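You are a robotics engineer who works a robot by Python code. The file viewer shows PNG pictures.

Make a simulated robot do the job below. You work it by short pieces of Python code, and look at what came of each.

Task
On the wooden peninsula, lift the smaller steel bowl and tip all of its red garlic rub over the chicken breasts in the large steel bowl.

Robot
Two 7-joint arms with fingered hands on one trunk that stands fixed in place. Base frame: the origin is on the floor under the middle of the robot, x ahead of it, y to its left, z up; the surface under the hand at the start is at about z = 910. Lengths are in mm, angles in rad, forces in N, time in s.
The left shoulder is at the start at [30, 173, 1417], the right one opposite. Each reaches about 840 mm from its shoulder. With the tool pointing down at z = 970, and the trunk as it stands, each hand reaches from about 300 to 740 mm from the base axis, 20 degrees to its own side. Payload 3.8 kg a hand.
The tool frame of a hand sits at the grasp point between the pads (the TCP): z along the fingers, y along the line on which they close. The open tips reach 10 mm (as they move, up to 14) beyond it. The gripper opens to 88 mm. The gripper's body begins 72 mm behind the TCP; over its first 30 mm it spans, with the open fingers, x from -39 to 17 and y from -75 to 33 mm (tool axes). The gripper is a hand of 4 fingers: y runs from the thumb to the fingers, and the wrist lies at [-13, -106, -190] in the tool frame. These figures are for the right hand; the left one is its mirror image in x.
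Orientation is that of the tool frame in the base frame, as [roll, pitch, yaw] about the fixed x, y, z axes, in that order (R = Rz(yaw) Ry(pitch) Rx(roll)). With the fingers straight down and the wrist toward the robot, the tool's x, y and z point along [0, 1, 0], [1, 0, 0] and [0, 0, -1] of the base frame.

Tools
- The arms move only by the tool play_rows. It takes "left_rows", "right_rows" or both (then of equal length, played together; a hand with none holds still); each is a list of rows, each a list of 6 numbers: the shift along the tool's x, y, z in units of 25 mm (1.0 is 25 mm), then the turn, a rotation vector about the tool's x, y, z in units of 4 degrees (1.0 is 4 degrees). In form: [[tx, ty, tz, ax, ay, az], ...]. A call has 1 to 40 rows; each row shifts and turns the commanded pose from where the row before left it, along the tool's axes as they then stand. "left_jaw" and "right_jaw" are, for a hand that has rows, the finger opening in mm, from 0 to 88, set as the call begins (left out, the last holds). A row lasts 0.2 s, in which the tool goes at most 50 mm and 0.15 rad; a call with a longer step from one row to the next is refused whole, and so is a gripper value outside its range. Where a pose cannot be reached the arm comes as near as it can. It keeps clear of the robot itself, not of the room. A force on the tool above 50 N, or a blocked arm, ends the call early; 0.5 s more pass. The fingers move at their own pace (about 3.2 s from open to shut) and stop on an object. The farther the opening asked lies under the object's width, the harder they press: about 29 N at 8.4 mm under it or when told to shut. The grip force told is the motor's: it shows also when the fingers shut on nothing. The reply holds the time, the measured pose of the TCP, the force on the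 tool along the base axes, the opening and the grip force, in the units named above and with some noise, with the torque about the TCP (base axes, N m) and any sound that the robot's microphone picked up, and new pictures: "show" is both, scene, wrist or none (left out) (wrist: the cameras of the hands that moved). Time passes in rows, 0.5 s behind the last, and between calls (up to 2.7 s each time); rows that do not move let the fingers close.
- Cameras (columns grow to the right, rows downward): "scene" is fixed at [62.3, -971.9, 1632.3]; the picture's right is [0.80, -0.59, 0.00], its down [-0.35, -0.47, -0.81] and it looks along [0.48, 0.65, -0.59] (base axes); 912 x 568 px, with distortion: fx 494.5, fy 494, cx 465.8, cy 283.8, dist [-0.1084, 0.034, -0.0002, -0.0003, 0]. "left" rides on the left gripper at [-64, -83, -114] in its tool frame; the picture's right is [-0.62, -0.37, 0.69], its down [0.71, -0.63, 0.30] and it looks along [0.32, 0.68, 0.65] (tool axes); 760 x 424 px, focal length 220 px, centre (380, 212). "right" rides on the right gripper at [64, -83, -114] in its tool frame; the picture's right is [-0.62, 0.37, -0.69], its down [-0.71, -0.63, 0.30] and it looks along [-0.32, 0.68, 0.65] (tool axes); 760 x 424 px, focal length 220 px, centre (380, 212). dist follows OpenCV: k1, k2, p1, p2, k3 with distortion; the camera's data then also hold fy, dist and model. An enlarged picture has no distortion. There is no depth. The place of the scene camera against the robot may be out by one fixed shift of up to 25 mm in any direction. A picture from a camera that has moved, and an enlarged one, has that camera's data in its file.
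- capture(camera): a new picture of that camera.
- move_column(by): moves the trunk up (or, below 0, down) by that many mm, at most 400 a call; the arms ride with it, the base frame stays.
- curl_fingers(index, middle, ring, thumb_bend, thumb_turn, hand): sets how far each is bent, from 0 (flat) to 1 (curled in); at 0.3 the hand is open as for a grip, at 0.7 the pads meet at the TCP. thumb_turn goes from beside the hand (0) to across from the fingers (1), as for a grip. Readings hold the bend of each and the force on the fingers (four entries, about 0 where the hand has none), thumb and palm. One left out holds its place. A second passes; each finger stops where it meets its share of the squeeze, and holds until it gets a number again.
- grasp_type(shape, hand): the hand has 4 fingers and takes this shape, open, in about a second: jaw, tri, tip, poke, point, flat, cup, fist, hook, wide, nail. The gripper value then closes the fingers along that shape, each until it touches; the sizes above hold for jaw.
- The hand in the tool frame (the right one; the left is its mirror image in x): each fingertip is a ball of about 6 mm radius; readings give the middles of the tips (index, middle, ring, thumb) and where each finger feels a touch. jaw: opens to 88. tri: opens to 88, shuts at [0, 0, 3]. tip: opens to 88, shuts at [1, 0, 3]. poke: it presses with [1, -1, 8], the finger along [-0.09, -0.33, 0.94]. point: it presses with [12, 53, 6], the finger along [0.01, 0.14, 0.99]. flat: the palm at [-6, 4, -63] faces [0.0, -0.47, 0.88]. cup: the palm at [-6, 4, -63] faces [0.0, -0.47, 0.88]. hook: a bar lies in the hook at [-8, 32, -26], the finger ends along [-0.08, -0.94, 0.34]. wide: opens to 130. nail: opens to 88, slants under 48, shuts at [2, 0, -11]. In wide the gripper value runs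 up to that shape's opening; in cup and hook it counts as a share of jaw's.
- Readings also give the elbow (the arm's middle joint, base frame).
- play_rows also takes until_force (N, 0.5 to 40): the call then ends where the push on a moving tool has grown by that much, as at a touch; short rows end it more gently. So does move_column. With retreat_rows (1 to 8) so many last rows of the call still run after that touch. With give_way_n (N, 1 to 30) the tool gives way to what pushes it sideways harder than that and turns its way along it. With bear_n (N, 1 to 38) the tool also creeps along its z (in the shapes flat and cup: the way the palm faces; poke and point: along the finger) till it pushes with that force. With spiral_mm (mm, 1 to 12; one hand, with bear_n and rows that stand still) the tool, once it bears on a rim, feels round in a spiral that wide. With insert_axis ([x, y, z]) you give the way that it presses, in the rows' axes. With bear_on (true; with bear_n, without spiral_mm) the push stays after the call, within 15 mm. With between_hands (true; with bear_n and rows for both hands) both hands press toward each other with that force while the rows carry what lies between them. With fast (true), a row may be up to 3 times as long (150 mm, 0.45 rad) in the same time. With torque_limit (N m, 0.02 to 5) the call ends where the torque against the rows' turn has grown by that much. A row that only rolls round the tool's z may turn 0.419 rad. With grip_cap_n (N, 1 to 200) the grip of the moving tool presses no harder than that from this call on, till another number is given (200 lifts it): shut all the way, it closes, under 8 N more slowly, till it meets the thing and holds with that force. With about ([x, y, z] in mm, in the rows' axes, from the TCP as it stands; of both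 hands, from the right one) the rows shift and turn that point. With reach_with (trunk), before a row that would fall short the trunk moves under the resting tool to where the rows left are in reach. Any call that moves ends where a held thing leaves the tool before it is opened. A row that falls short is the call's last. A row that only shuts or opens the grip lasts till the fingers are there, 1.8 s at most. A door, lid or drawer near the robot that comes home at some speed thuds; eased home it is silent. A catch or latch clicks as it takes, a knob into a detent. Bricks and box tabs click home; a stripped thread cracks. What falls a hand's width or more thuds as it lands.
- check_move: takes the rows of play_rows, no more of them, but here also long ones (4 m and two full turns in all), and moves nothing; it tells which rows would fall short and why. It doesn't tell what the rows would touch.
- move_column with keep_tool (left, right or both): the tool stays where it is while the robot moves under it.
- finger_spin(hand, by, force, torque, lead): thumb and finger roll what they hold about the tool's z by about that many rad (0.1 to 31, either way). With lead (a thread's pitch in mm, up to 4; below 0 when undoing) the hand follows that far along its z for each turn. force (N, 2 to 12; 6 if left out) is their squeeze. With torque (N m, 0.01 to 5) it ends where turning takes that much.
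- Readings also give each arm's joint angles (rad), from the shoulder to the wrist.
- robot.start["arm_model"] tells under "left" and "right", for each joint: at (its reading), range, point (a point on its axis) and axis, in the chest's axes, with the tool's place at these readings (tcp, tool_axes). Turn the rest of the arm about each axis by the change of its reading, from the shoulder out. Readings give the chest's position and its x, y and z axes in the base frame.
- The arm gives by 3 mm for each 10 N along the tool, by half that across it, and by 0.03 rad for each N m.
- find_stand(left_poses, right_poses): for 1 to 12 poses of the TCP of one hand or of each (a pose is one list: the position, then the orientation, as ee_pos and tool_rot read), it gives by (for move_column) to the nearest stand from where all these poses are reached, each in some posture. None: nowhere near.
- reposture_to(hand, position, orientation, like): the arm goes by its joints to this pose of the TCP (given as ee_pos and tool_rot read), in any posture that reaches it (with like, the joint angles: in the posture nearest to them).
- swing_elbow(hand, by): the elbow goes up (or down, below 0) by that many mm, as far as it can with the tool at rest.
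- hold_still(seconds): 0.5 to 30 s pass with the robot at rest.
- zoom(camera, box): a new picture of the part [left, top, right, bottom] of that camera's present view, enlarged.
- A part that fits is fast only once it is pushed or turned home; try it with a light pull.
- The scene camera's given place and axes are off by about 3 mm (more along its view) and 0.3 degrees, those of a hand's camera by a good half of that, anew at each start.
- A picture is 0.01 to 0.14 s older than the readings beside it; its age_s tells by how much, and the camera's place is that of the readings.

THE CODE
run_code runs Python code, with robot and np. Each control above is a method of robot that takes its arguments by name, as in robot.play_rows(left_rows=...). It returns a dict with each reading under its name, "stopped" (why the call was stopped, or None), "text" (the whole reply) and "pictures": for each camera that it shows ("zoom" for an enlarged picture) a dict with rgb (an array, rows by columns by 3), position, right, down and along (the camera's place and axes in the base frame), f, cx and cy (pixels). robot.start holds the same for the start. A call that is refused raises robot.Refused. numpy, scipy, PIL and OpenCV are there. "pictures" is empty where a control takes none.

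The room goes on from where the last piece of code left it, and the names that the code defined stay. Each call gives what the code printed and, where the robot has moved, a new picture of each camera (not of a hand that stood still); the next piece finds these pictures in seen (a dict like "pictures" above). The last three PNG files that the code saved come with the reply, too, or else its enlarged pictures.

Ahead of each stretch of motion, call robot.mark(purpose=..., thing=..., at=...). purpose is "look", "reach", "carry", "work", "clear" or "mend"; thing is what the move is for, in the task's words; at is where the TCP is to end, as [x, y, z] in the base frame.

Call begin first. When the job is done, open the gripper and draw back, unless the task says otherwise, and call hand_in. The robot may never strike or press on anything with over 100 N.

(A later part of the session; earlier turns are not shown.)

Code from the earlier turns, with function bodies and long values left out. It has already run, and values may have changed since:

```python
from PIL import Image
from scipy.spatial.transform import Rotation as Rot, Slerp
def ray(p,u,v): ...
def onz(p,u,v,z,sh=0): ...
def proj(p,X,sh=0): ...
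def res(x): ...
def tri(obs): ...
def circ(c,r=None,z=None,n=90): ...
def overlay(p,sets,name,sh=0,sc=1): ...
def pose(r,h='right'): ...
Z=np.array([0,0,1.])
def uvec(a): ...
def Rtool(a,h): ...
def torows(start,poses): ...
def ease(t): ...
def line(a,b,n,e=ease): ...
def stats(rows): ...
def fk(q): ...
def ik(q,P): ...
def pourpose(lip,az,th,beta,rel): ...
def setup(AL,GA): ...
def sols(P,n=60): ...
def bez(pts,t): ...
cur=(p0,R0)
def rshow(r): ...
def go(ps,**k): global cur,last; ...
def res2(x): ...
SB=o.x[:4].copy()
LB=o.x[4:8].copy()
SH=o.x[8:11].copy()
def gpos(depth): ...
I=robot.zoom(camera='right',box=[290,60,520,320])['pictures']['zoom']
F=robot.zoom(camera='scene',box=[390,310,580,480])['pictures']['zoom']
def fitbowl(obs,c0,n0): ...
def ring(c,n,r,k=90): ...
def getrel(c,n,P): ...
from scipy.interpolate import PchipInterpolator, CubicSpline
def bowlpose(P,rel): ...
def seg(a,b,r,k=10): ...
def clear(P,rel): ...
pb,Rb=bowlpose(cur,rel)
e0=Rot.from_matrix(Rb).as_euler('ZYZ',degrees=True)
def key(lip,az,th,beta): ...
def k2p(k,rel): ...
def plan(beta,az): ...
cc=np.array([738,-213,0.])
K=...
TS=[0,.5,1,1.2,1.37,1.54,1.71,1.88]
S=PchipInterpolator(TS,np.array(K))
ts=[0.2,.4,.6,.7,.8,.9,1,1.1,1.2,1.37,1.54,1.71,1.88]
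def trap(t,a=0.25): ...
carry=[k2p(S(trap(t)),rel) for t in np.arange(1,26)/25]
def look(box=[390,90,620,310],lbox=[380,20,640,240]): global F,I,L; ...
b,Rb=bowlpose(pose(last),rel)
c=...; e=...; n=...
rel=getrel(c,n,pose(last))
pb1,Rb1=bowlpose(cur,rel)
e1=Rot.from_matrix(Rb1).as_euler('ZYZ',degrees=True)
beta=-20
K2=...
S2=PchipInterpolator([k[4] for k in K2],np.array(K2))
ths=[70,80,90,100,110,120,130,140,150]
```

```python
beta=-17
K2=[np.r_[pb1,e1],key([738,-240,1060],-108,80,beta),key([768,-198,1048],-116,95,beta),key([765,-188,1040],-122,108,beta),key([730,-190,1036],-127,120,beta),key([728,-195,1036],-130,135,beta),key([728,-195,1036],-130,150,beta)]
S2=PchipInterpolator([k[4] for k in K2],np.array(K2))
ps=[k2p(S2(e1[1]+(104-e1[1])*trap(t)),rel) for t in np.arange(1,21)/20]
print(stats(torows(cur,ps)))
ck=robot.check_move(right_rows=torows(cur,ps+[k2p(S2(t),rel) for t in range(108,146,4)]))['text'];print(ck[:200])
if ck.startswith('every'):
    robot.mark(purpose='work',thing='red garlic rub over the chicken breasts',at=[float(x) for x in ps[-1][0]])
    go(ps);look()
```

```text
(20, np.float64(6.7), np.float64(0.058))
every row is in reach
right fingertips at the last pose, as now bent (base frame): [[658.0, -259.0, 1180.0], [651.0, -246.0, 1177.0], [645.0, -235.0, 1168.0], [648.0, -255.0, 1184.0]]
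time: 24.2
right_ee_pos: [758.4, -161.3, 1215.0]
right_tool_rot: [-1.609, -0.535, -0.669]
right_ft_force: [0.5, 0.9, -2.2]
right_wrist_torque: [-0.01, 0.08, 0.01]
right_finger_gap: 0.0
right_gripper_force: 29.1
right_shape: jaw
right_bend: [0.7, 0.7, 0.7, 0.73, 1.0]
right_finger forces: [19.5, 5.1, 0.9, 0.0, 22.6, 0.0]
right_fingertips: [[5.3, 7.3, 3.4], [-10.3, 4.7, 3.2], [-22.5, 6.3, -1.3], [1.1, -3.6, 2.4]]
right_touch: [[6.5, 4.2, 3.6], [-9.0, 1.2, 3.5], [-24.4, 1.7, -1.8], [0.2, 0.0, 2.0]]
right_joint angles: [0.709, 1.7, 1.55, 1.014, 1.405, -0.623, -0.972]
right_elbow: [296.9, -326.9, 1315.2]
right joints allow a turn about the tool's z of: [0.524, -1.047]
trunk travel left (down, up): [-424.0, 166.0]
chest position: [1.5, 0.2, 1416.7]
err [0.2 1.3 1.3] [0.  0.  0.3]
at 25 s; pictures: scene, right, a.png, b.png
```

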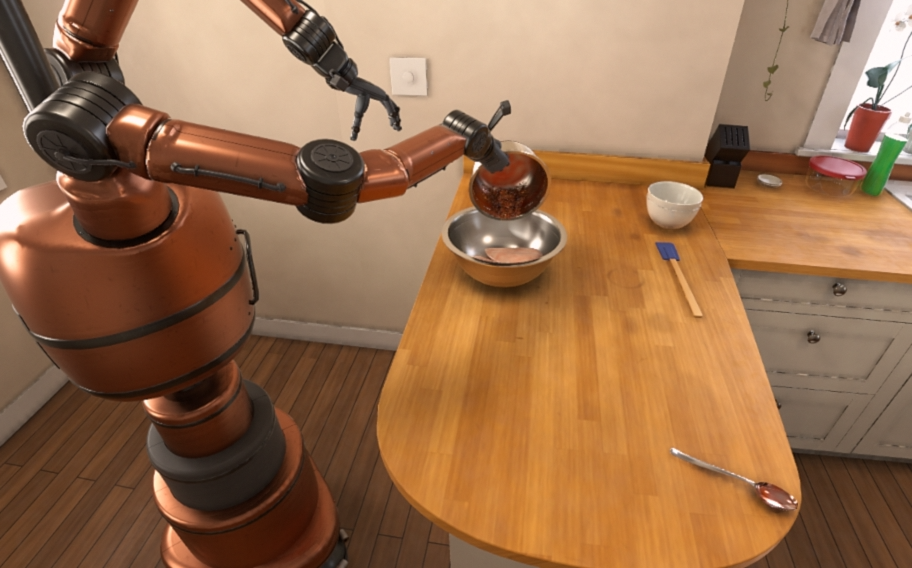

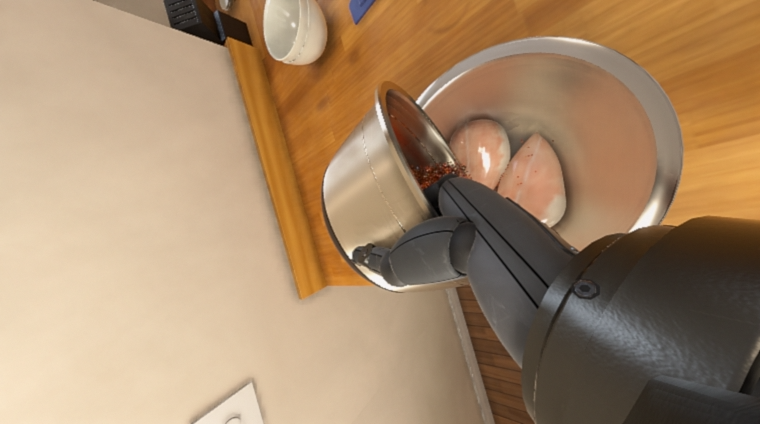

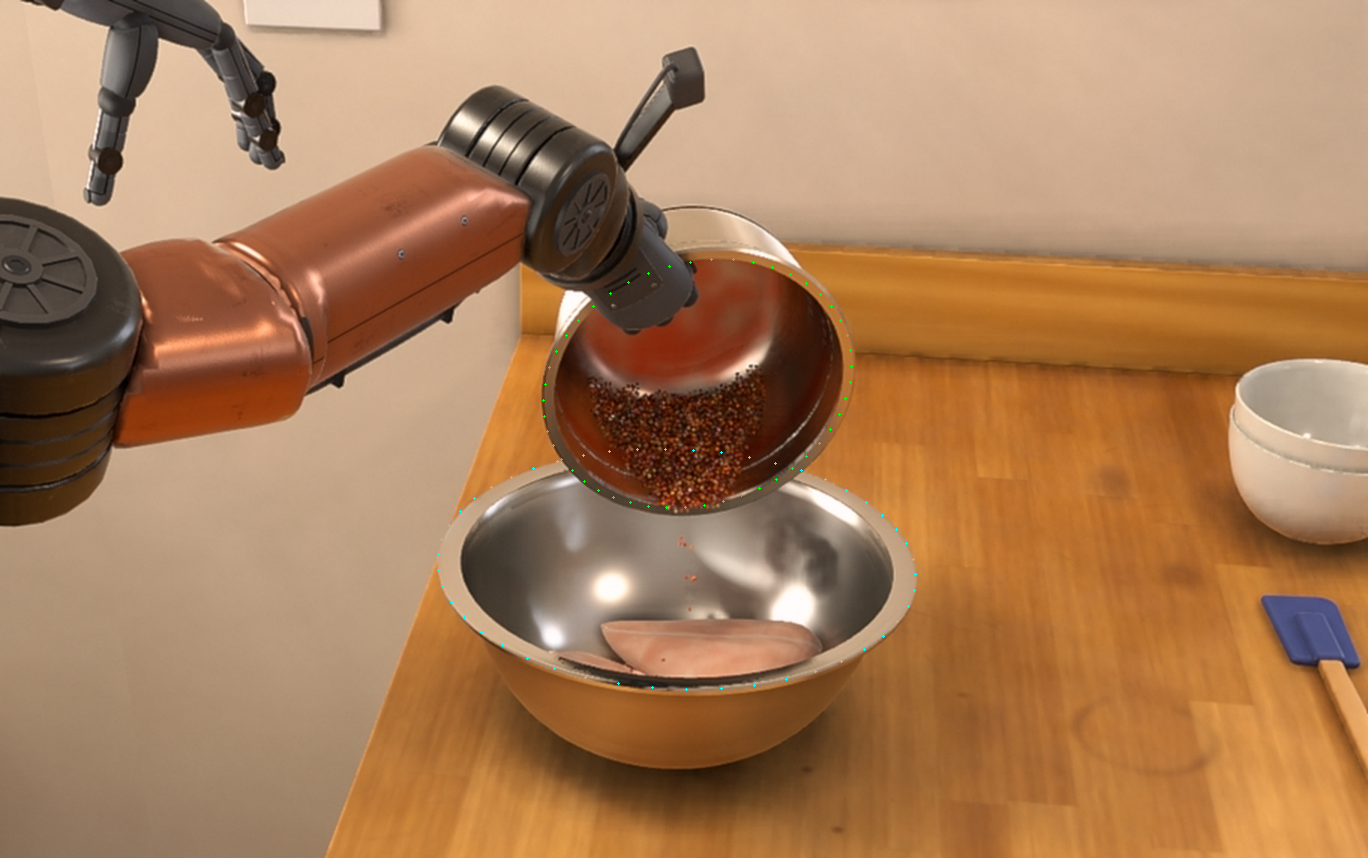

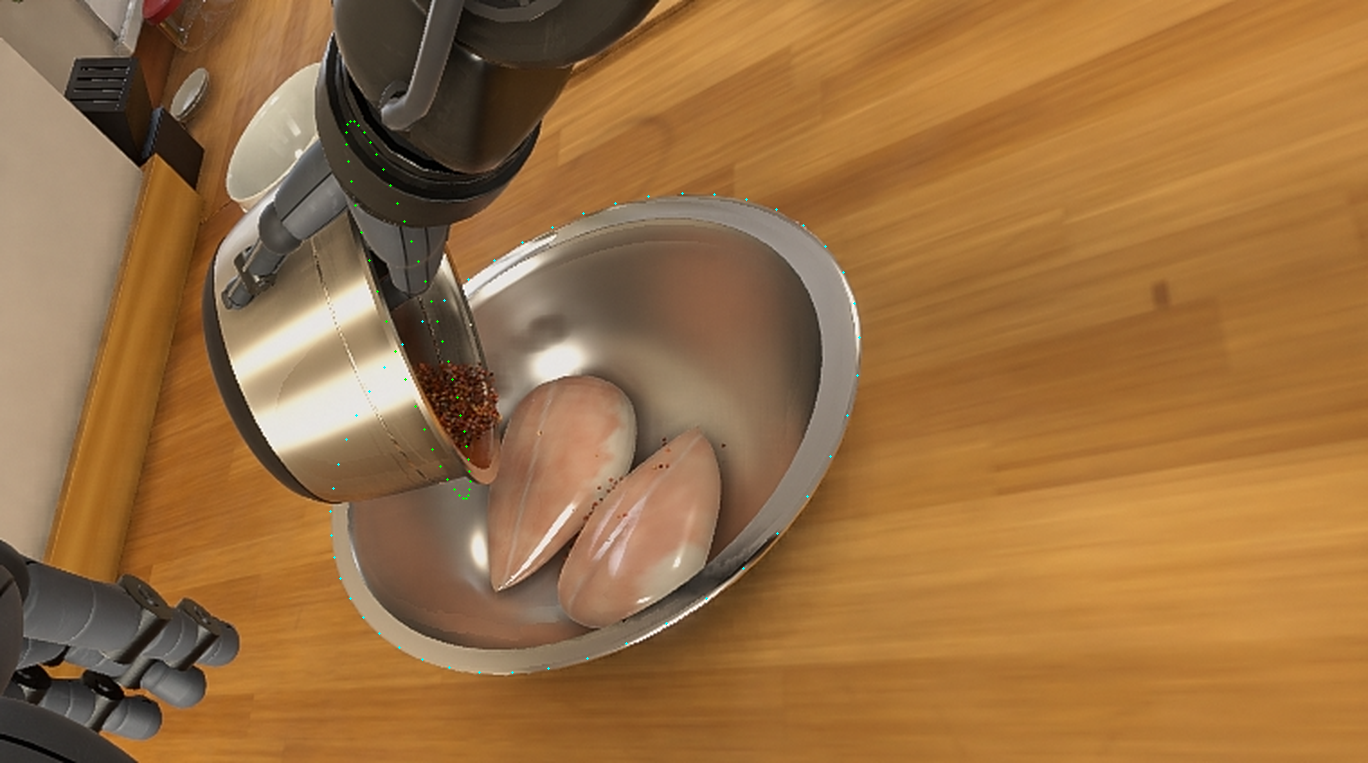

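```python
b,Rb=bowlpose(pose(last),rel)
c,n,e=fitbowl([(F,[(720,249),(790,264),(838,305),(855,370),(835,440),(770,497),(685,516),(600,497),(552,445),(542,395),(562,330)],SH,1.5,92.5),(L,[(452,265),(480,340),(499,460),(487,484)],0,1.8,92.5)],b,Rb[:,2])
print(b,Rb[:,2],c,n,e)
rel=getrel(c,n,pose(last));print(rel)
pb1,Rb1=bowlpose(cur,rel); e1=Rot.from_matrix(Rb1).as_euler('ZYZ',degrees=True);print(pb1,e1,'lip',pb1+Rb1@(90*uvec(-e1[2])))
beta=-e1[2]
K3=[np.r_[pb1,e1],key([782,-196,1040],e1[0]-2,e1[1]+4,beta),key([782,-198,1038],e1[0]-4,e1[1]+9,beta)]
S3=PchipInterpolator([0,.45,1],np.array(K3))
ps=[k2p(S3(trap(t)),rel) for t in np.arange(1,10)/9]
print(stats(torows(cur,ps)),clear(ps[4],rel),clear(ps[-1],rel))
ck=robot.check_move(right_rows=torows(cur,ps))['text'];print(ck[:200])
if ck.startswith('every') and e<3 and clear(ps[4],rel)['big']>20:
    robot.mark(purpose='work',thing='red garlic rub over the chicken breasts',at=[float(x) for x in ps[-1][0]])
    go(ps);look()
```

```text
[ 757.19242932 -207.42556659 1130.75118934] [-0.48420762 -0.84082738 -0.24197583] [ 749.59899634 -217.16733384 1136.86772005] [-0.52411503 -0.84010742 -0.13972457] 1.341233186308746
(array([-7.34947694e+01,  1.69203684e-15, -6.24642994e+01]), array([[-0.23705733,  0.95020934,  0.2022524 ],
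       [ 0.9712161 ,  0.2268024 ,  0.07280078],
       [ 0.02330465,  0.21368874, -0.97662378]]))
[ 749.16903538 -218.44714378 1135.55593721] [-122.25097618   98.02918516   17.5162193 ] lip [ 755.87727139 -207.81563455 1046.43820283]
(9, np.float64(8.3), np.float64(0.026)) {'th': 103, 'zmin': 1036, 'big': 49, 'armbig': 177, 'armleft': 80, 'bowlleft': 184, 'reach': 592, 'w': array([ 600., -263., 1284.])} {'th': 107, 'zmin': 1035, 'big': 53, 'armbig': 168, 'armleft': 95, 'bowlleft': 185, 'reach': 585, 'w': array([ 588., -274., 1271.])}
every row is in reach
right fingertips at the last pose, as now bent (base frame): [[780.0, -178.0, 1208.0], [771.0, -168.0, 1202.0], [760.0, -162.0, 1194.0], [773.0, -173.0, 1214.0]]
time: 28.5
right_ee_pos: [773.0, -173.0, 1210.7]
right_tool_rot: [-1.434, -0.512, -0.834]
right_ft_force: [0.0, 0.5, -3.3]
right_wrist_torque: [0.03, 0.04, 0.0]
right_finger_gap: 0.0
right_gripper_force: 29.0
right_shape: jaw
right_bend: [0.7, 0.71, 0.71, 0.73, 1.0]
right_finger forces: [20.8, 4.7, 1.7, 0.0, 24.3, 0.0]
right_fingertips: [[5.3, 7.3, 3.4], [-10.1, 4.3, 2.8], [-21.8, 5.3, 0.4], [1.0, -4.3, 2.0]]
right_touch: [[5.5, 4.1, 3.9], [-9.2, 0.4, 3.2], [-22.6, 1.4, 0.8], [0.0, 0.5, 2.0]]
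right_joint angles: [0.71, 1.782, 1.609, 0.944, 1.464, -0.478, -1.047]
right_elbow: [291.4, -317.0, 1292.7]
right joints allow a turn about the tool's z of: [0.524, -0.698]
trunk travel left (down, up): [-424.0, 166.0]
chest position: [1.5, 0.2, 1416.7]
err [1.2 1.6 1.3] [-0.2  0.1 -0.1]
at 28 s; pictures: scene, right, a.png, b.png
```

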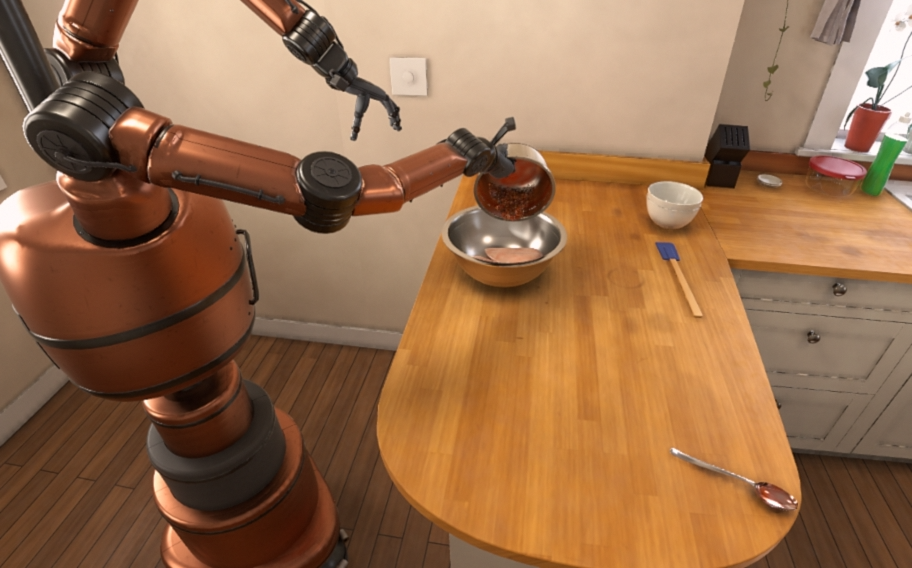

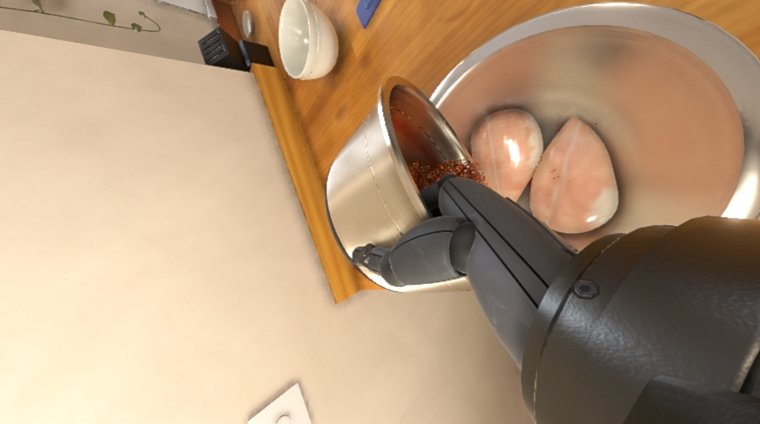

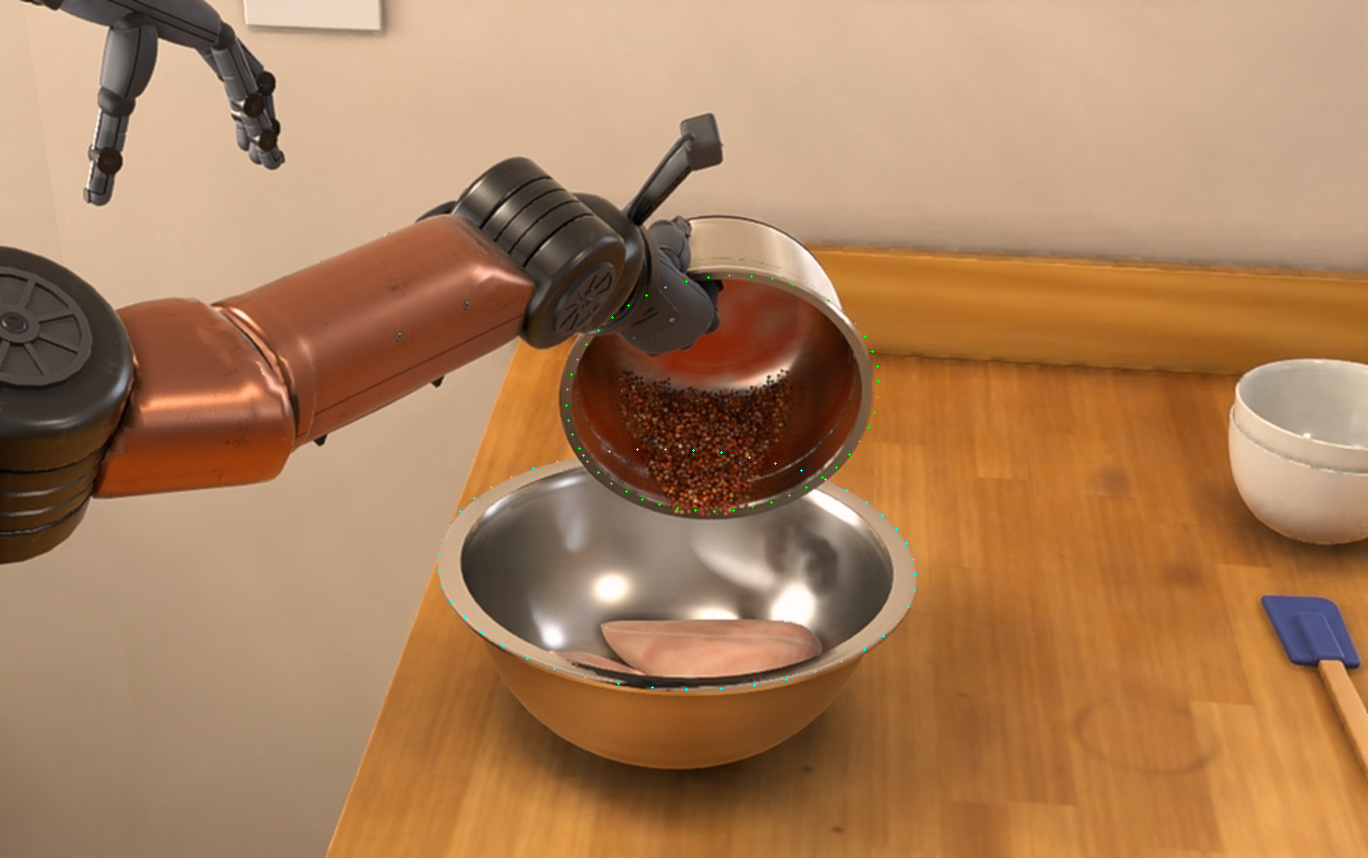

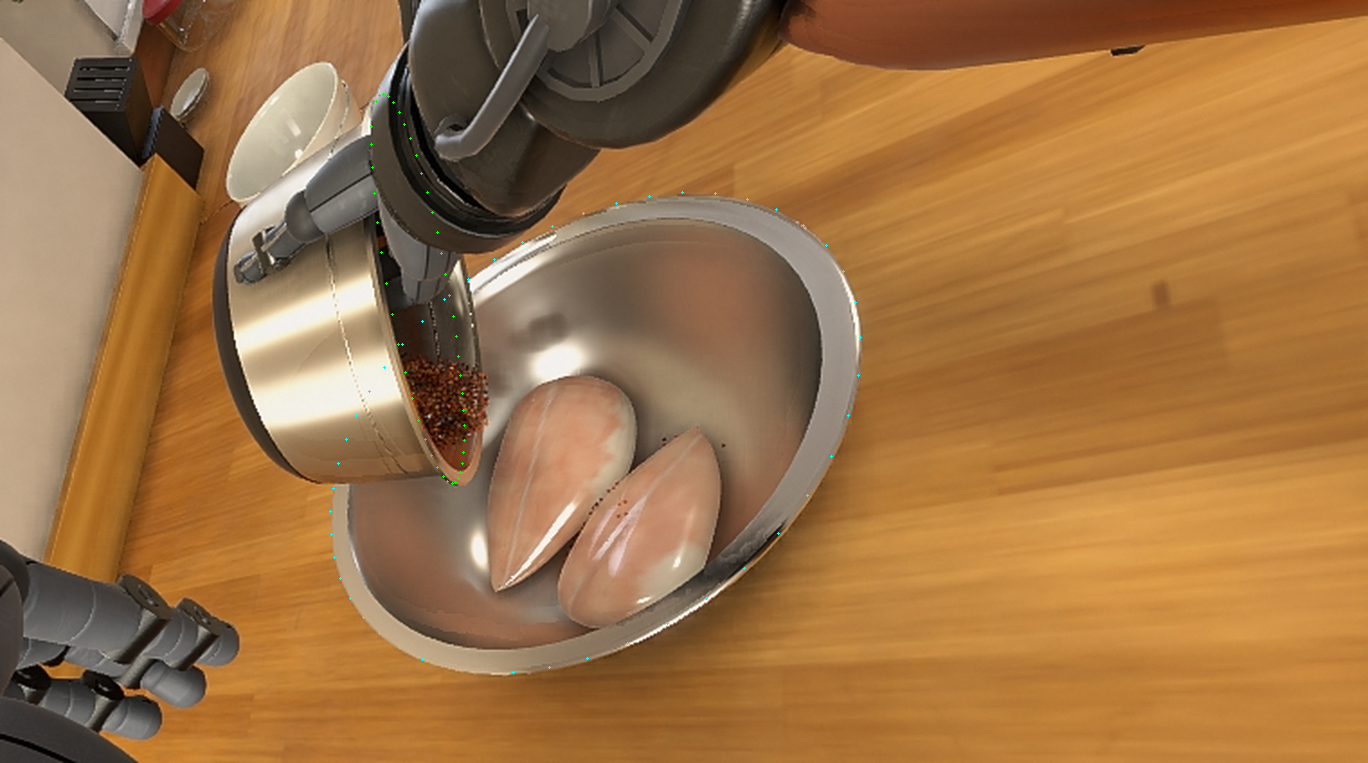

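```python
b,Rb=bowlpose(pose(last),rel)
c,n,e=fitbowl([(F,[(730,269),(790,280),(845,316),(873,390),(855,450),(790,502),(705,519),(620,499),(573,455),(559,400),(573,346)],SH,1.5,92.5),(L,[(465,260),(480,340),(481,445),(460,485)],0,1.8,92.5)],b,Rb[:,2])
print(b,Rb[:,2],c,n,e)
rel=getrel(c,n,pose(last));print(rel)
def state():
    pb1,Rb1=bowlpose(cur,rel); e1=Rot.from_matrix(Rb1).as_euler('ZYZ',degrees=True);print(pb1,e1,'lip',pb1+Rb1@(90*uvec(-e1[2])),'delta',np.degrees(np.arcsin(rel[1][2,1])));return pb1,e1
pb1,e1=state();beta=-e1[2]
def slip(rel,d): return rel[0],Rot.from_euler('y',d,degrees=True).as_matrix()@rel[1]
K4=[np.r_[pb1,e1,0],np.r_[key([780,-198,1040],-129,108,beta),7],np.r_[key([772,-198,1040],-133,115,beta),14],np.r_[key([730,-200,1040],-135,125,beta),17],np.r_[key([730,-200,1045],-137,138,beta),17]]
S4=PchipInterpolator([0,.5,1,1.5,2],np.array(K4))
def P4(t): k=S4(t);r=slip(rel,k[6]);return k2p(k[:6],r),r
for t in [0,.5,1,1.5,2]: print(clear(*P4(t)),np.degrees(np.arcsin(P4(t)[1][1][2,1])))
ps=[P4(trap(t))[0] for t in np.arange(1,15)/14];print(stats(torows(cur,ps)))
allp=ps+[P4(t)[0] for t in np.linspace(1.1,2,10)]
print(robot.check_move(right_rows=torows(cur,allp))['text'][:300])
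q=last['right_joint angles']
for i,P in enumerate(allp):
    q,er=ik(q,P)
    if i%3==2: print(q.round(2),fk(q)[2][3].round())
```

```text
[ 767.39426423 -217.96544952 1125.55333887] [-0.56779307 -0.77068505 -0.28923273] [ 759.13021723 -220.63283472 1128.35353617] [-0.61308459 -0.75900727 -0.21916947] 0.8684268925160601
(array([-7.28718043e+01,  5.26516421e-15, -6.27048488e+01]), array([[-0.26334966,  0.95721119,  0.11997371],
       [ 0.9644127 ,  0.25818996,  0.05697448],
       [ 0.0235606 ,  0.13070837, -0.99114087]]))
[ 758.15165192 -221.95215339 1126.83008234] [-128.79975978  102.8758885    15.18828869] lip [ 770.71849571 -206.32201777 1039.0931272 ] delta 7.510528478404107
{'th': 102, 'zmin': 1036, 'big': 56, 'armbig': 168, 'armleft': 95, 'bowlleft': 179, 'reach': 585, 'w': array([ 588., -274., 1271.])} 7.510528478404107
{'th': 107, 'zmin': 1037, 'big': 56, 'armbig': 149, 'armleft': 110, 'bowlleft': 182, 'reach': 596, 'w': array([ 585., -289., 1232.])} 0.7494154788748283
{'th': 115, 'zmin': 1037, 'big': 63, 'armbig': 109, 'armleft': 139, 'bowlleft': 176, 'reach': 593, 'w': array([ 561., -296., 1182.])} -6.012450289626658
{'th': 125, 'zmin': 1038, 'big': 58, 'armbig': 84, 'armleft': 157, 'bowlleft': 152, 'reach': 569, 'w': array([ 504., -305., 1132.])} -8.908933603342899
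{'th': 138, 'zmin': 1043, 'big': 57, 'armbig': 58, 'armleft': 176, 'bowlleft': 149, 'reach': 584, 'w': array([ 490., -307., 1082.])} -8.908933603342899
(14, np.float64(5.8), np.float64(0.049))
right hand would fall short: row 18, 19, 20, 21, 22, 23, 24 (row 18: joint 2, 5 at its end (1 is at the shoulder); short by 8.0 mm and 0.035 rad; another posture of the arm reaches the last pose; with reach_with the robot looks for a place from which the rows are in reach)
right fingertips at the la
[ 0.7   1.82  1.67  0.89  1.57 -0.47 -1.21] [ 292. -310. 1285.]
[ 0.69  1.91  1.83  0.83  1.74 -0.48 -1.5 ] [ 288. -297. 1267.]
[ 0.68  2.01  2.    0.8   1.89 -0.51 -1.78] [ 282. -283. 1246.]
[ 0.73  2.06  2.01  0.84  2.14 -0.47 -2.01] [ 269. -285. 1229.]
[ 0.79  2.06  1.91  0.89  2.41 -0.44 -2.2 ] [ 257. -296. 1222.]
[ 0.97  2.06  1.74  1.06  2.86 -0.44 -2.55] [ 222. -326. 1206.]
[ 1.01  2.06  1.82  1.08  2.86 -0.54 -2.65] [ 212. -336. 1205.]
[ 0.99  2.06  1.94  1.03  2.86 -0.68 -2.73] [ 216. -336. 1208.]
at 28 s; pictures: scene
```

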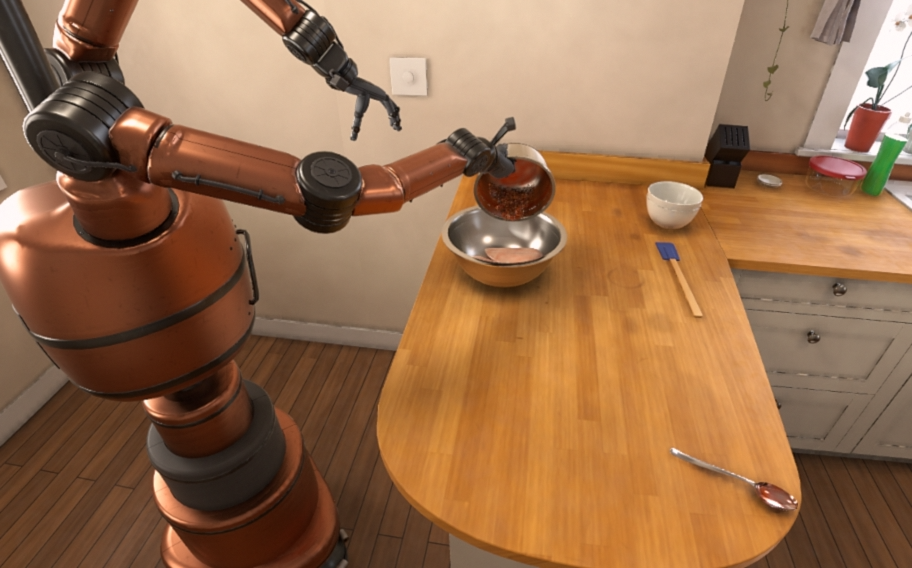

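```python
def mk(azs,bs=None,lips=([780,-198,1040],[772,-198,1040],[730,-200,1040],[730,-200,1045])):
    bs=bs or [beta]*4
    K=[np.r_[pb1,e1,0]]+[np.r_[key(l,a,t,b_),d] for l,a,t,b_,d in zip(lips,azs,(108,115,125,138),bs,(7,14,17,17))]
    return PchipInterpolator([0,.5,1,1.5,2],np.array(K))
for azs,bs,lips in [((-129,-129,-122,-120),None,None),((-129,-129,-125,-125),[-17,-20,-25,-28],None),((-140,-152,-160,-162),None,None),((-145,-160,-170,-175),None,None),((-136,-144,-148,-150),None,None),((-129,-129,-122,-120),None,([780,-198,1040],[772,-198,1045],[730,-195,1055],[725,-190,1075]))]:
    S4=mk(azs,bs,lips) if lips else mk(azs,bs)
    allp=[P4(t)[0] for t in np.linspace(0,2,27)[1:]]+[P4(t)[0] for t in (1.5,1,.5,0)]+[k2p(S(t),slip(rel,-5)) for t in (1.2,1,.7,.4,0)]
    print(azs,bs,[clear(*P4(t))['reach'] for t in (.5,1,1.5,2)],min(clear(*P4(t))['armleft'] for t in (.5,1,1.5,2)),min(clear(*P4(t))['armbig'] for t in (.5,1,1.5,2)),robot.check_move(right_rows=torows(cur,allp))['text'].split('\n')[0][:200])
```

```text
(-129, -129, -122, -120) None [596, 603, 606, 635] 110 56 right hand would fall short: row 25, 26 (row 25: the arm is stretched; short by 6.0 mm and 0.035 rad; another posture of the arm reaches the last pose; with reach_with the robot looks for a place from
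(-129, -129, -125, -125) [-17, -20, -25, -28] [593, 598, 589, 611] 112 47 right hand would fall short: row 18, 19, 20, 21, 22, 23, 24, 25, 26, 27 (row 18: joint 2, 5 at its end (1 is at the shoulder); short by 5.0 mm and 0.017 rad; another posture of the arm reaches the las
(-140, -152, -160, -162) None [577, 564, 534, 551] 95 61 every row is in reach
(-145, -160, -170, -175) None [571, 561, 537, 558] 70 62 every row is in reach
(-136, -144, -148, -150) None [583, 572, 544, 560] 106 60 right hand would fall short: row 15, 16, 17, 18, 19, 20, 21, 22, 23, 24, 25, 26, 27, 28 (row 15: joint 2, 5 at its end (1 is at the shoulder); short by 11.0 mm and 0.052 rad; another posture of the ar
(-129, -129, -122, -120) None [596, 601, 598, 613] 110 83 every row is in reach
at 28 s; pictures: scene
```

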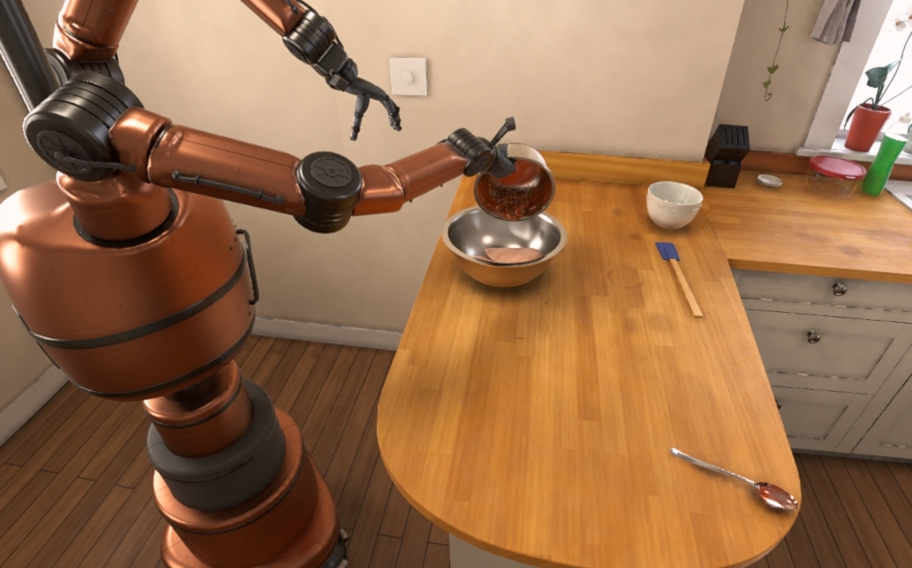

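```python
S4=mk((-129,-128,-122,-120),None,([780,-198,1040],[774,-198,1045],[730,-195,1055],[725,-190,1075]))
ps=[P4(trap(t))[0] for t in np.arange(1,15)/14]
robot.mark(purpose='work',thing='red garlic rub over the chicken breasts',at=[float(x) for x in ps[-1][0]])
rel_new=P4(1)[1]
go(ps);rel=rel_new;look()
```

```text
time: 31.7
right_ee_pos: [753.1, -195.8, 1217.8]
right_tool_rot: [-0.941, -0.422, -0.984]
right_ft_force: [0.1, 0.6, -2.4]
right_wrist_torque: [-0.02, 0.1, 0.02]
right_finger_gap: 0.0
right_gripper_force: 29.5
right_shape: jaw
right_bend: [0.7, 0.71, 0.71, 0.73, 1.0]
right_finger forces: [20.8, 5.0, 1.8, 0.1, 25.6, 0.0]
right_fingertips: [[4.9, 5.9, 2.6], [-8.3, 4.1, 3.1], [-23.0, 4.7, -0.7], [1.0, -4.3, 2.0]]
right_touch: [[5.2, 4.0, 2.9], [-9.0, 0.6, 2.8], [-23.2, 1.3, 0.1], [0.1, -1.1, 1.8]]
right_joint angles: [0.695, 2.023, 2.033, 0.726, 2.239, -0.614, -2.103]
right_elbow: [279.8, -287.8, 1241.3]
right joints allow a turn about the tool's z of: [0.175, -0.175]
trunk travel left (down, up): [-424.0, 166.0]
chest position: [1.3, 0.3, 1416.4]
err [ 0.9 -0.9  1. ] [-0.1  0.2 -0.1]
at 32 s; pictures: scene, right, a.png, b.png
```

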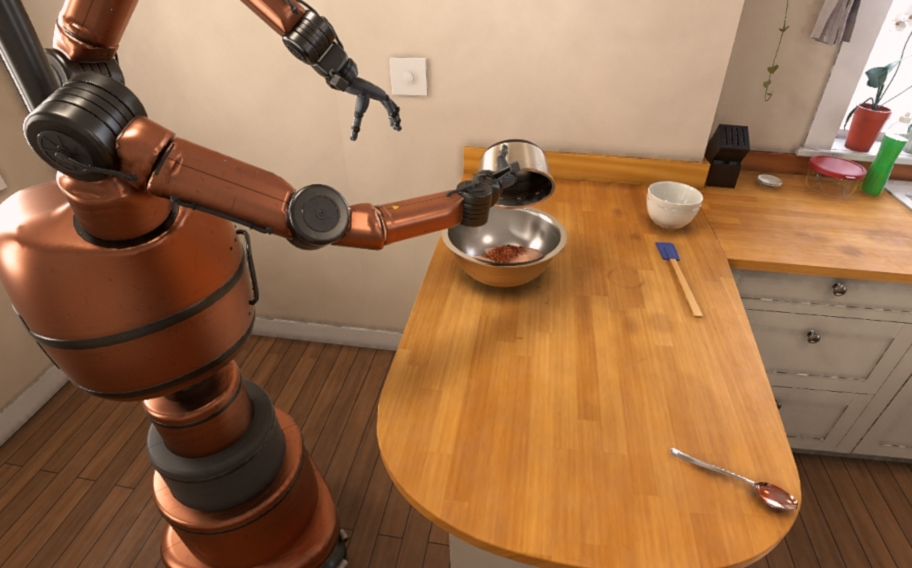

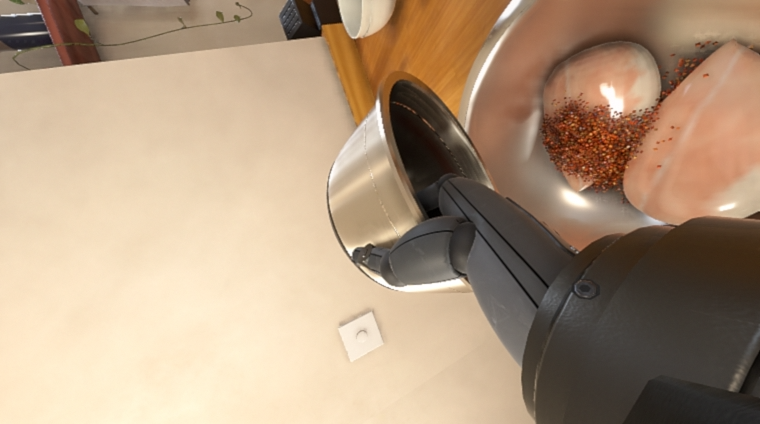

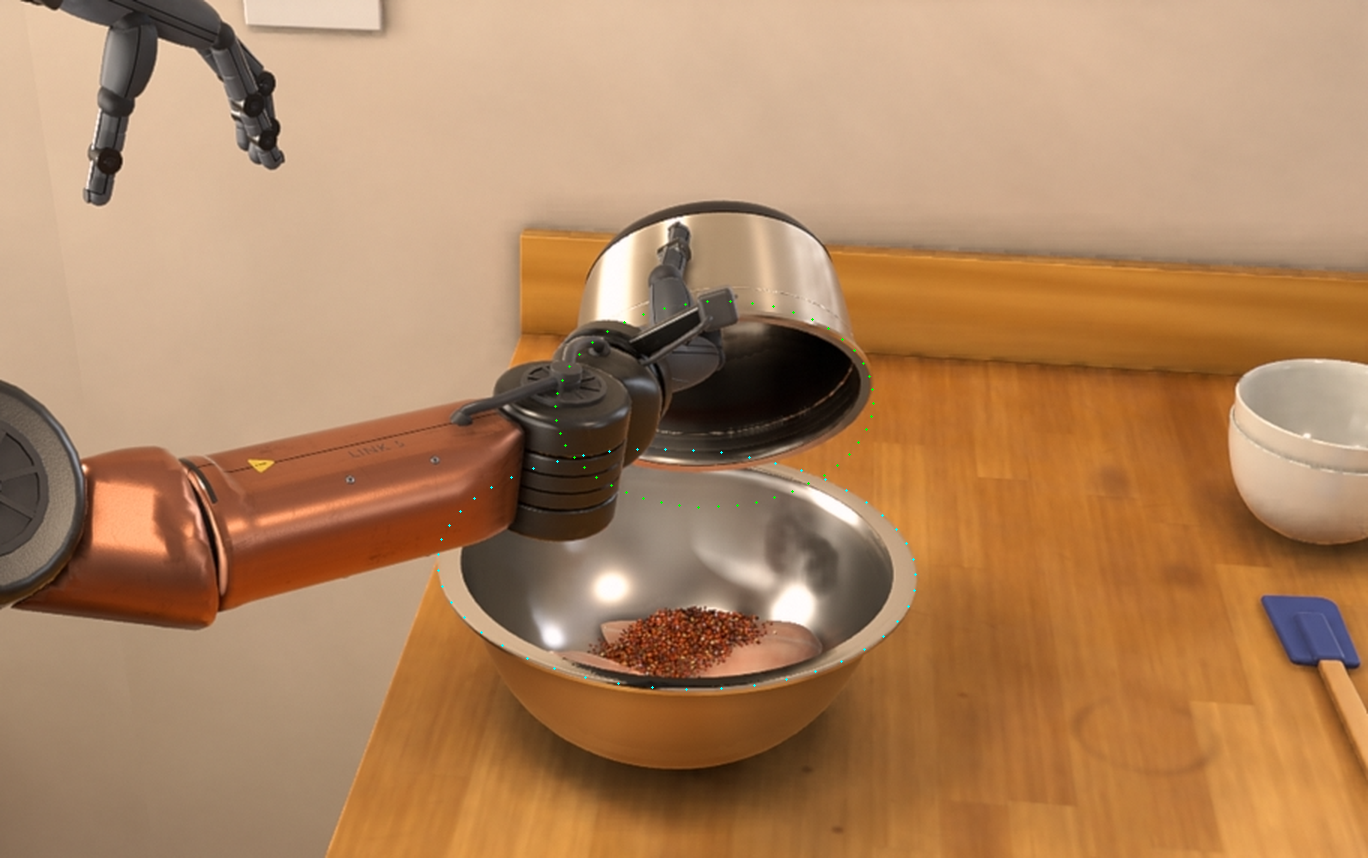

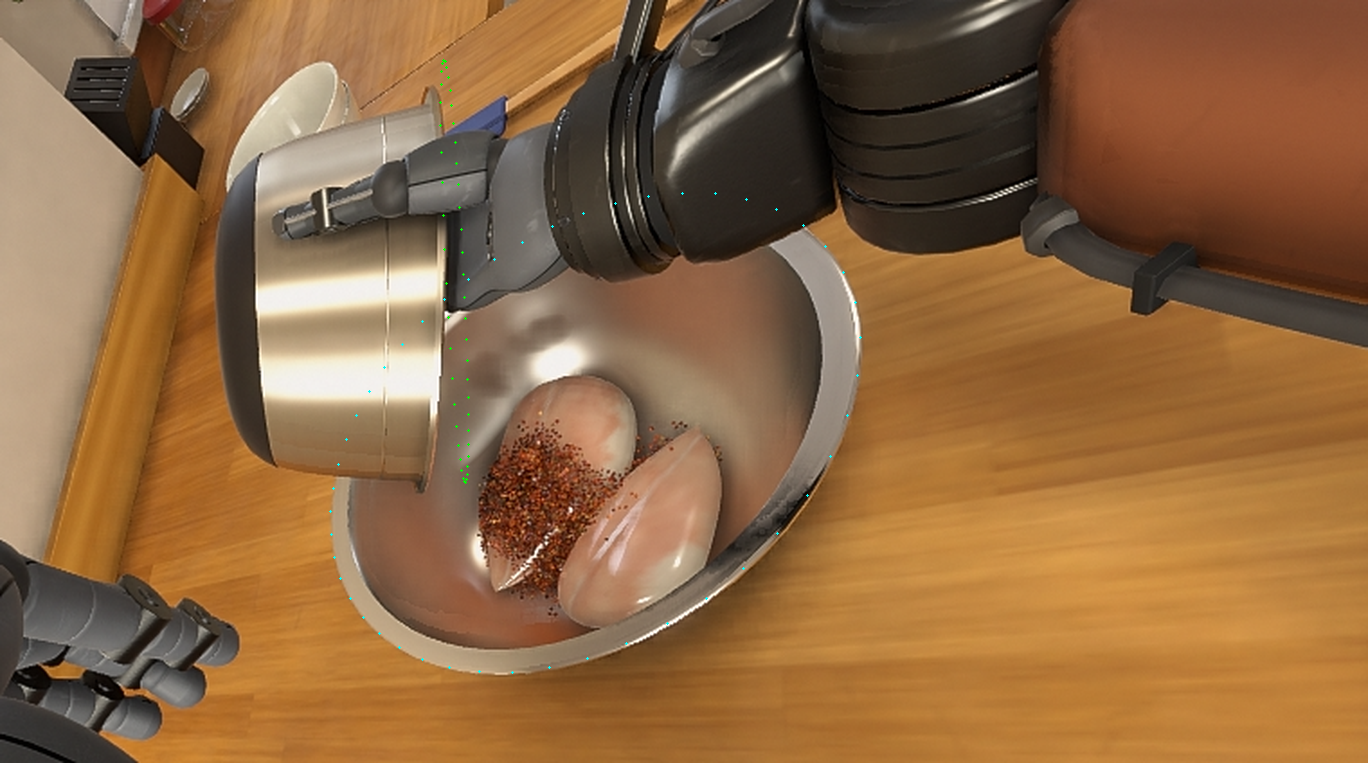

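```python
b,Rb=bowlpose(pose(last),slip(rel,-13))
c,n,e=fitbowl([(F,[(760,312),(820,324),(860,352),(873,388),(850,425),(790,455),(710,470),(640,467)],SH,1.5,92.5),(L,[(431,87),(446,250),(424,492)],0,1.8,92.5)],b,Rb[:,2])
print(b,Rb[:,2],c,n,e)
rel=getrel(c,n,pose(last));pb1,e1=state()
I=robot.zoom(camera='right',box=[370,60,510,230])['pictures']['zoom']
Image.fromarray((255*(I['rgb']/255.)**0.55).astype('uint8')).resize((1368,763)).save('a.png')
J=robot.zoom(camera='scene',box=[475,160,565,215])['pictures']['zoom']
Image.fromarray((255*(J['rgb']/255.)**0.55).astype('uint8')).save('b.png')
```

```text
[ 766.67691657 -214.22094729 1124.42690986] [-0.44464203 -0.65950025 -0.60609644] [ 762.74777834 -216.43216104 1128.63144557] [-0.4707528  -0.67167188 -0.57205654] 0.8455986149371163
[ 762.28428782 -215.3818747  1127.65720796] [-124.79063757  125.07295109   16.6979764 ] lip [ 791.79220277 -172.91074204 1053.99931058] delta 4.053092445182095
at 32 s; pictures: a.png, b.png
```

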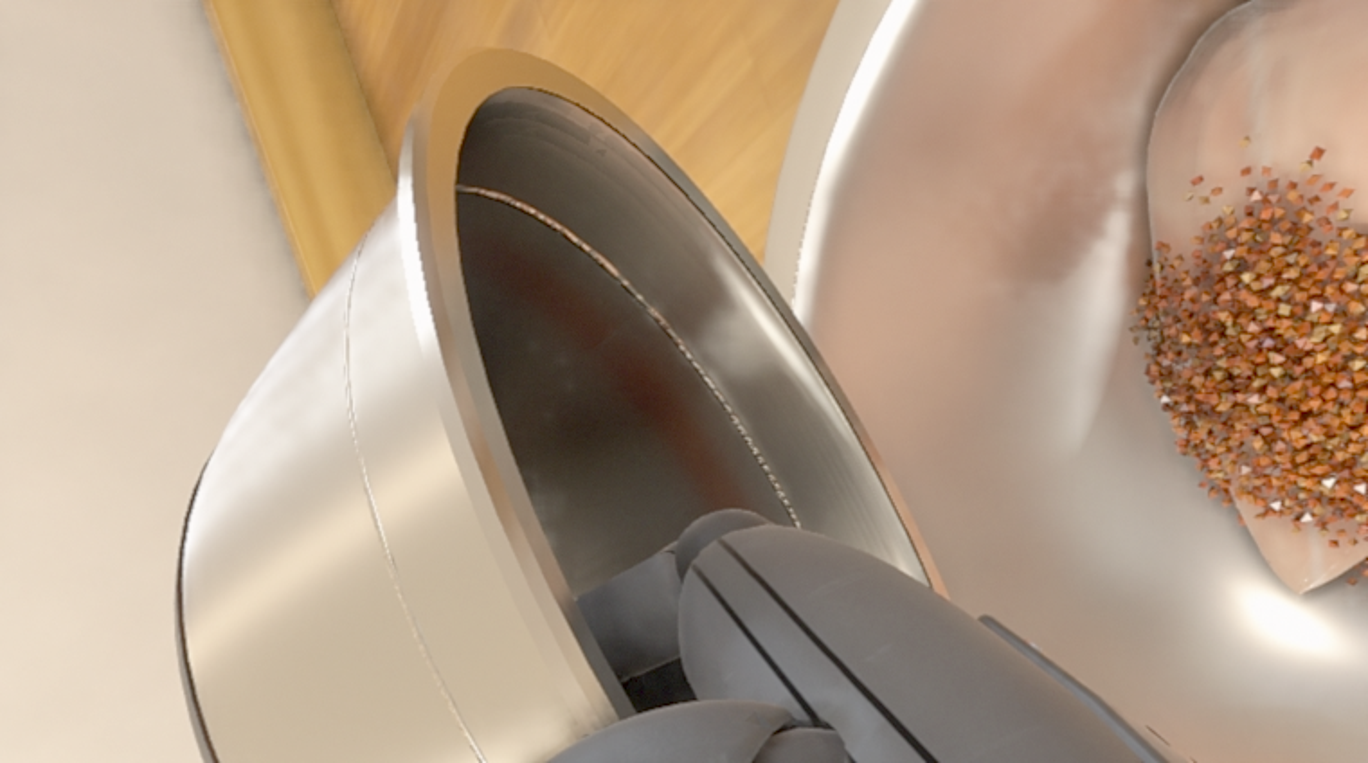

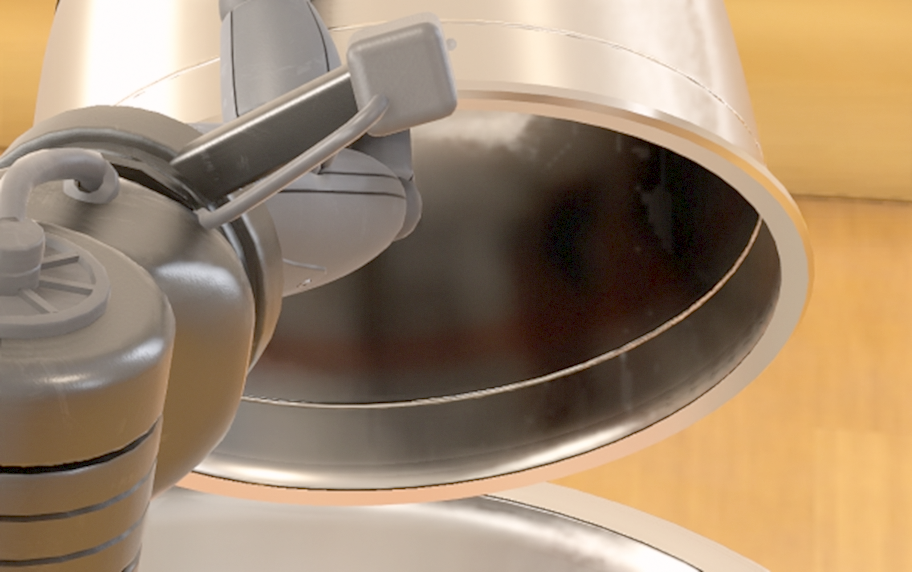

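```python
relm=slip(rel,-9)
pbm,Rbm=bowlpose(cur,relm);em=Rot.from_matrix(Rbm).as_euler('ZYZ',degrees=True);print(em)
KR=[np.r_[pbm,em],np.r_[748,-228,1155,-116,98,18],np.r_[705,-290,1180,-102,58,20],np.r_[555,-480,1155,-78,20,12],np.r_[440,-590,1090,-61,4,3],np.r_[SB[0],SB[1],1011.5+30,-57,0,0]]
SR=PchipInterpolator([0,.22,.46,.74,.92,1],np.array(KR))
ps=[k2p(SR(trap(t,.15)),relm) for t in np.arange(1,37)/36];print(stats(torows(cur,ps)))
for P in ps[1::3]+ps[-1:]:
    a,b_=clear(P,slip(rel,3)),clear(P,slip(rel,-17));print(a['th'],a['zmin'],b_['zmin'],a['big'],b_['big'],a['armleft'],a['reach'])
print(robot.check_move(right_rows=torows(cur,ps))['text'][:300])
```

```text
[-121.2295172   133.6439665    18.96309861]
(36, np.float64(39.5), np.float64(0.105))
120 1050 1070 63 51 133 602
110 1055 1064 74 56 125 591
94 1066 1060 86 71 105 584
78 1083 1062 92 84 85 582
61 1087 1072 88 84 73 580
45 1085 1066 76 59 71 566
31 1078 1052 53 26 87 534
17 1069 1037 75 49 110 488
6 1060 1022 130 118 152 448
3 1027 992 214 210 239 428
9 976 952 259 262 315 442
11 945 924 270 276 347 458
11 943 922 271 276 349 459
every row is in reach
right fingertips at the last pose, as now bent (base frame): [[382.0, -551.0, 981.0], [372.0, -561.0, 981.0], [362.0, -571.0, 985.0], [372.0, -547.0, 980.0]]
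at 32 s; pictures: scene
```

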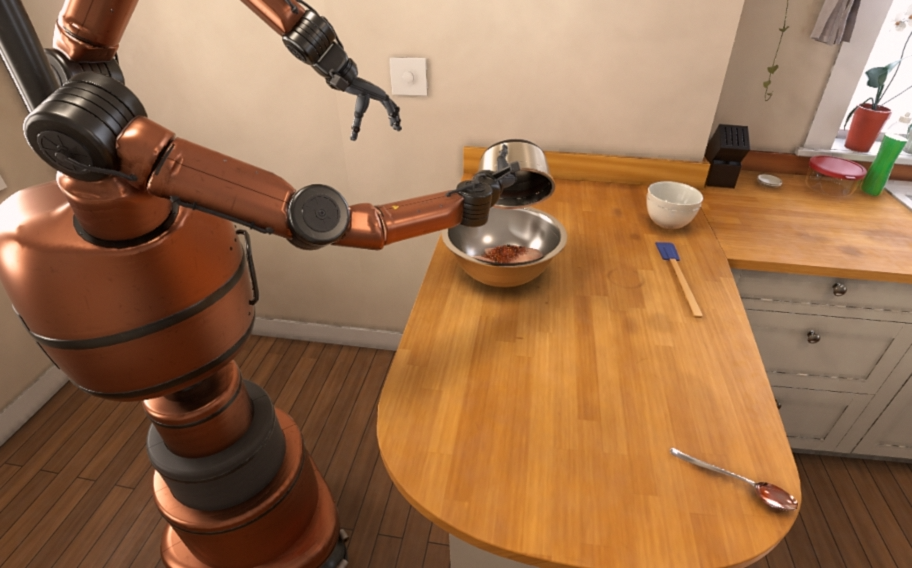

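```python
robot.mark(purpose='carry',thing='smaller steel bowl',at=[float(x) for x in ps[-1][0]-30*Z])
go(ps);rel=relm
b,Rb=bowlpose(pose(last),rel); sets=[(ring(b,Rb[:,2],92.5,48),'lime')]
I=robot.zoom(camera='right',box=[290,60,520,320])['pictures']['zoom'];overlay(I,sets,'a.png',0,1.8)
F=robot.zoom(camera='scene',box=[390,320,580,490])['pictures']['zoom'];overlay(F,sets,'b.png',SH,1.3)
```

```text
time: 40.1
right_ee_pos: [375.7, -551.4, 982.1]
right_tool_rot: [2.924, 0.003, 0.842]
right_ft_force: [0.0, 0.1, -1.6]
right_wrist_torque: [0.13, 0.14, 0.01]
right_finger_gap: 0.0
right_gripper_force: 28.5
right_shape: jaw
right_bend: [0.7, 0.7, 0.7, 0.73, 1.0]
right_finger forces: [19.0, 4.1, 4.0, 0.0, 26.9, 0.6]
right_fingertips: [[4.5, 7.7, 2.9], [-8.3, 5.8, 3.1], [-23.5, 6.2, 0.4], [1.4, -3.0, 2.9]]
right_touch: [[5.1, 3.9, 1.8], [-7.1, 1.3, 3.2], [-24.0, 2.6, -0.7], [-0.3, 0.6, 2.1]]
right_joint angles: [1.51, 1.264, 0.66, 1.717, -0.035, -0.75, -0.988]
right_elbow: [71.8, -491.7, 1376.0]
right joints allow a turn about the tool's z of: [5.76, -3.316]
trunk travel left (down, up): [-424.0, 166.0]
chest position: [0.6, -1.8, 1418.9]
err [ 1.1 -1.1  0.9] [ 0.2  0.2 -0.2]
at 40 s; pictures: scene, right, a.png, b.png
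```

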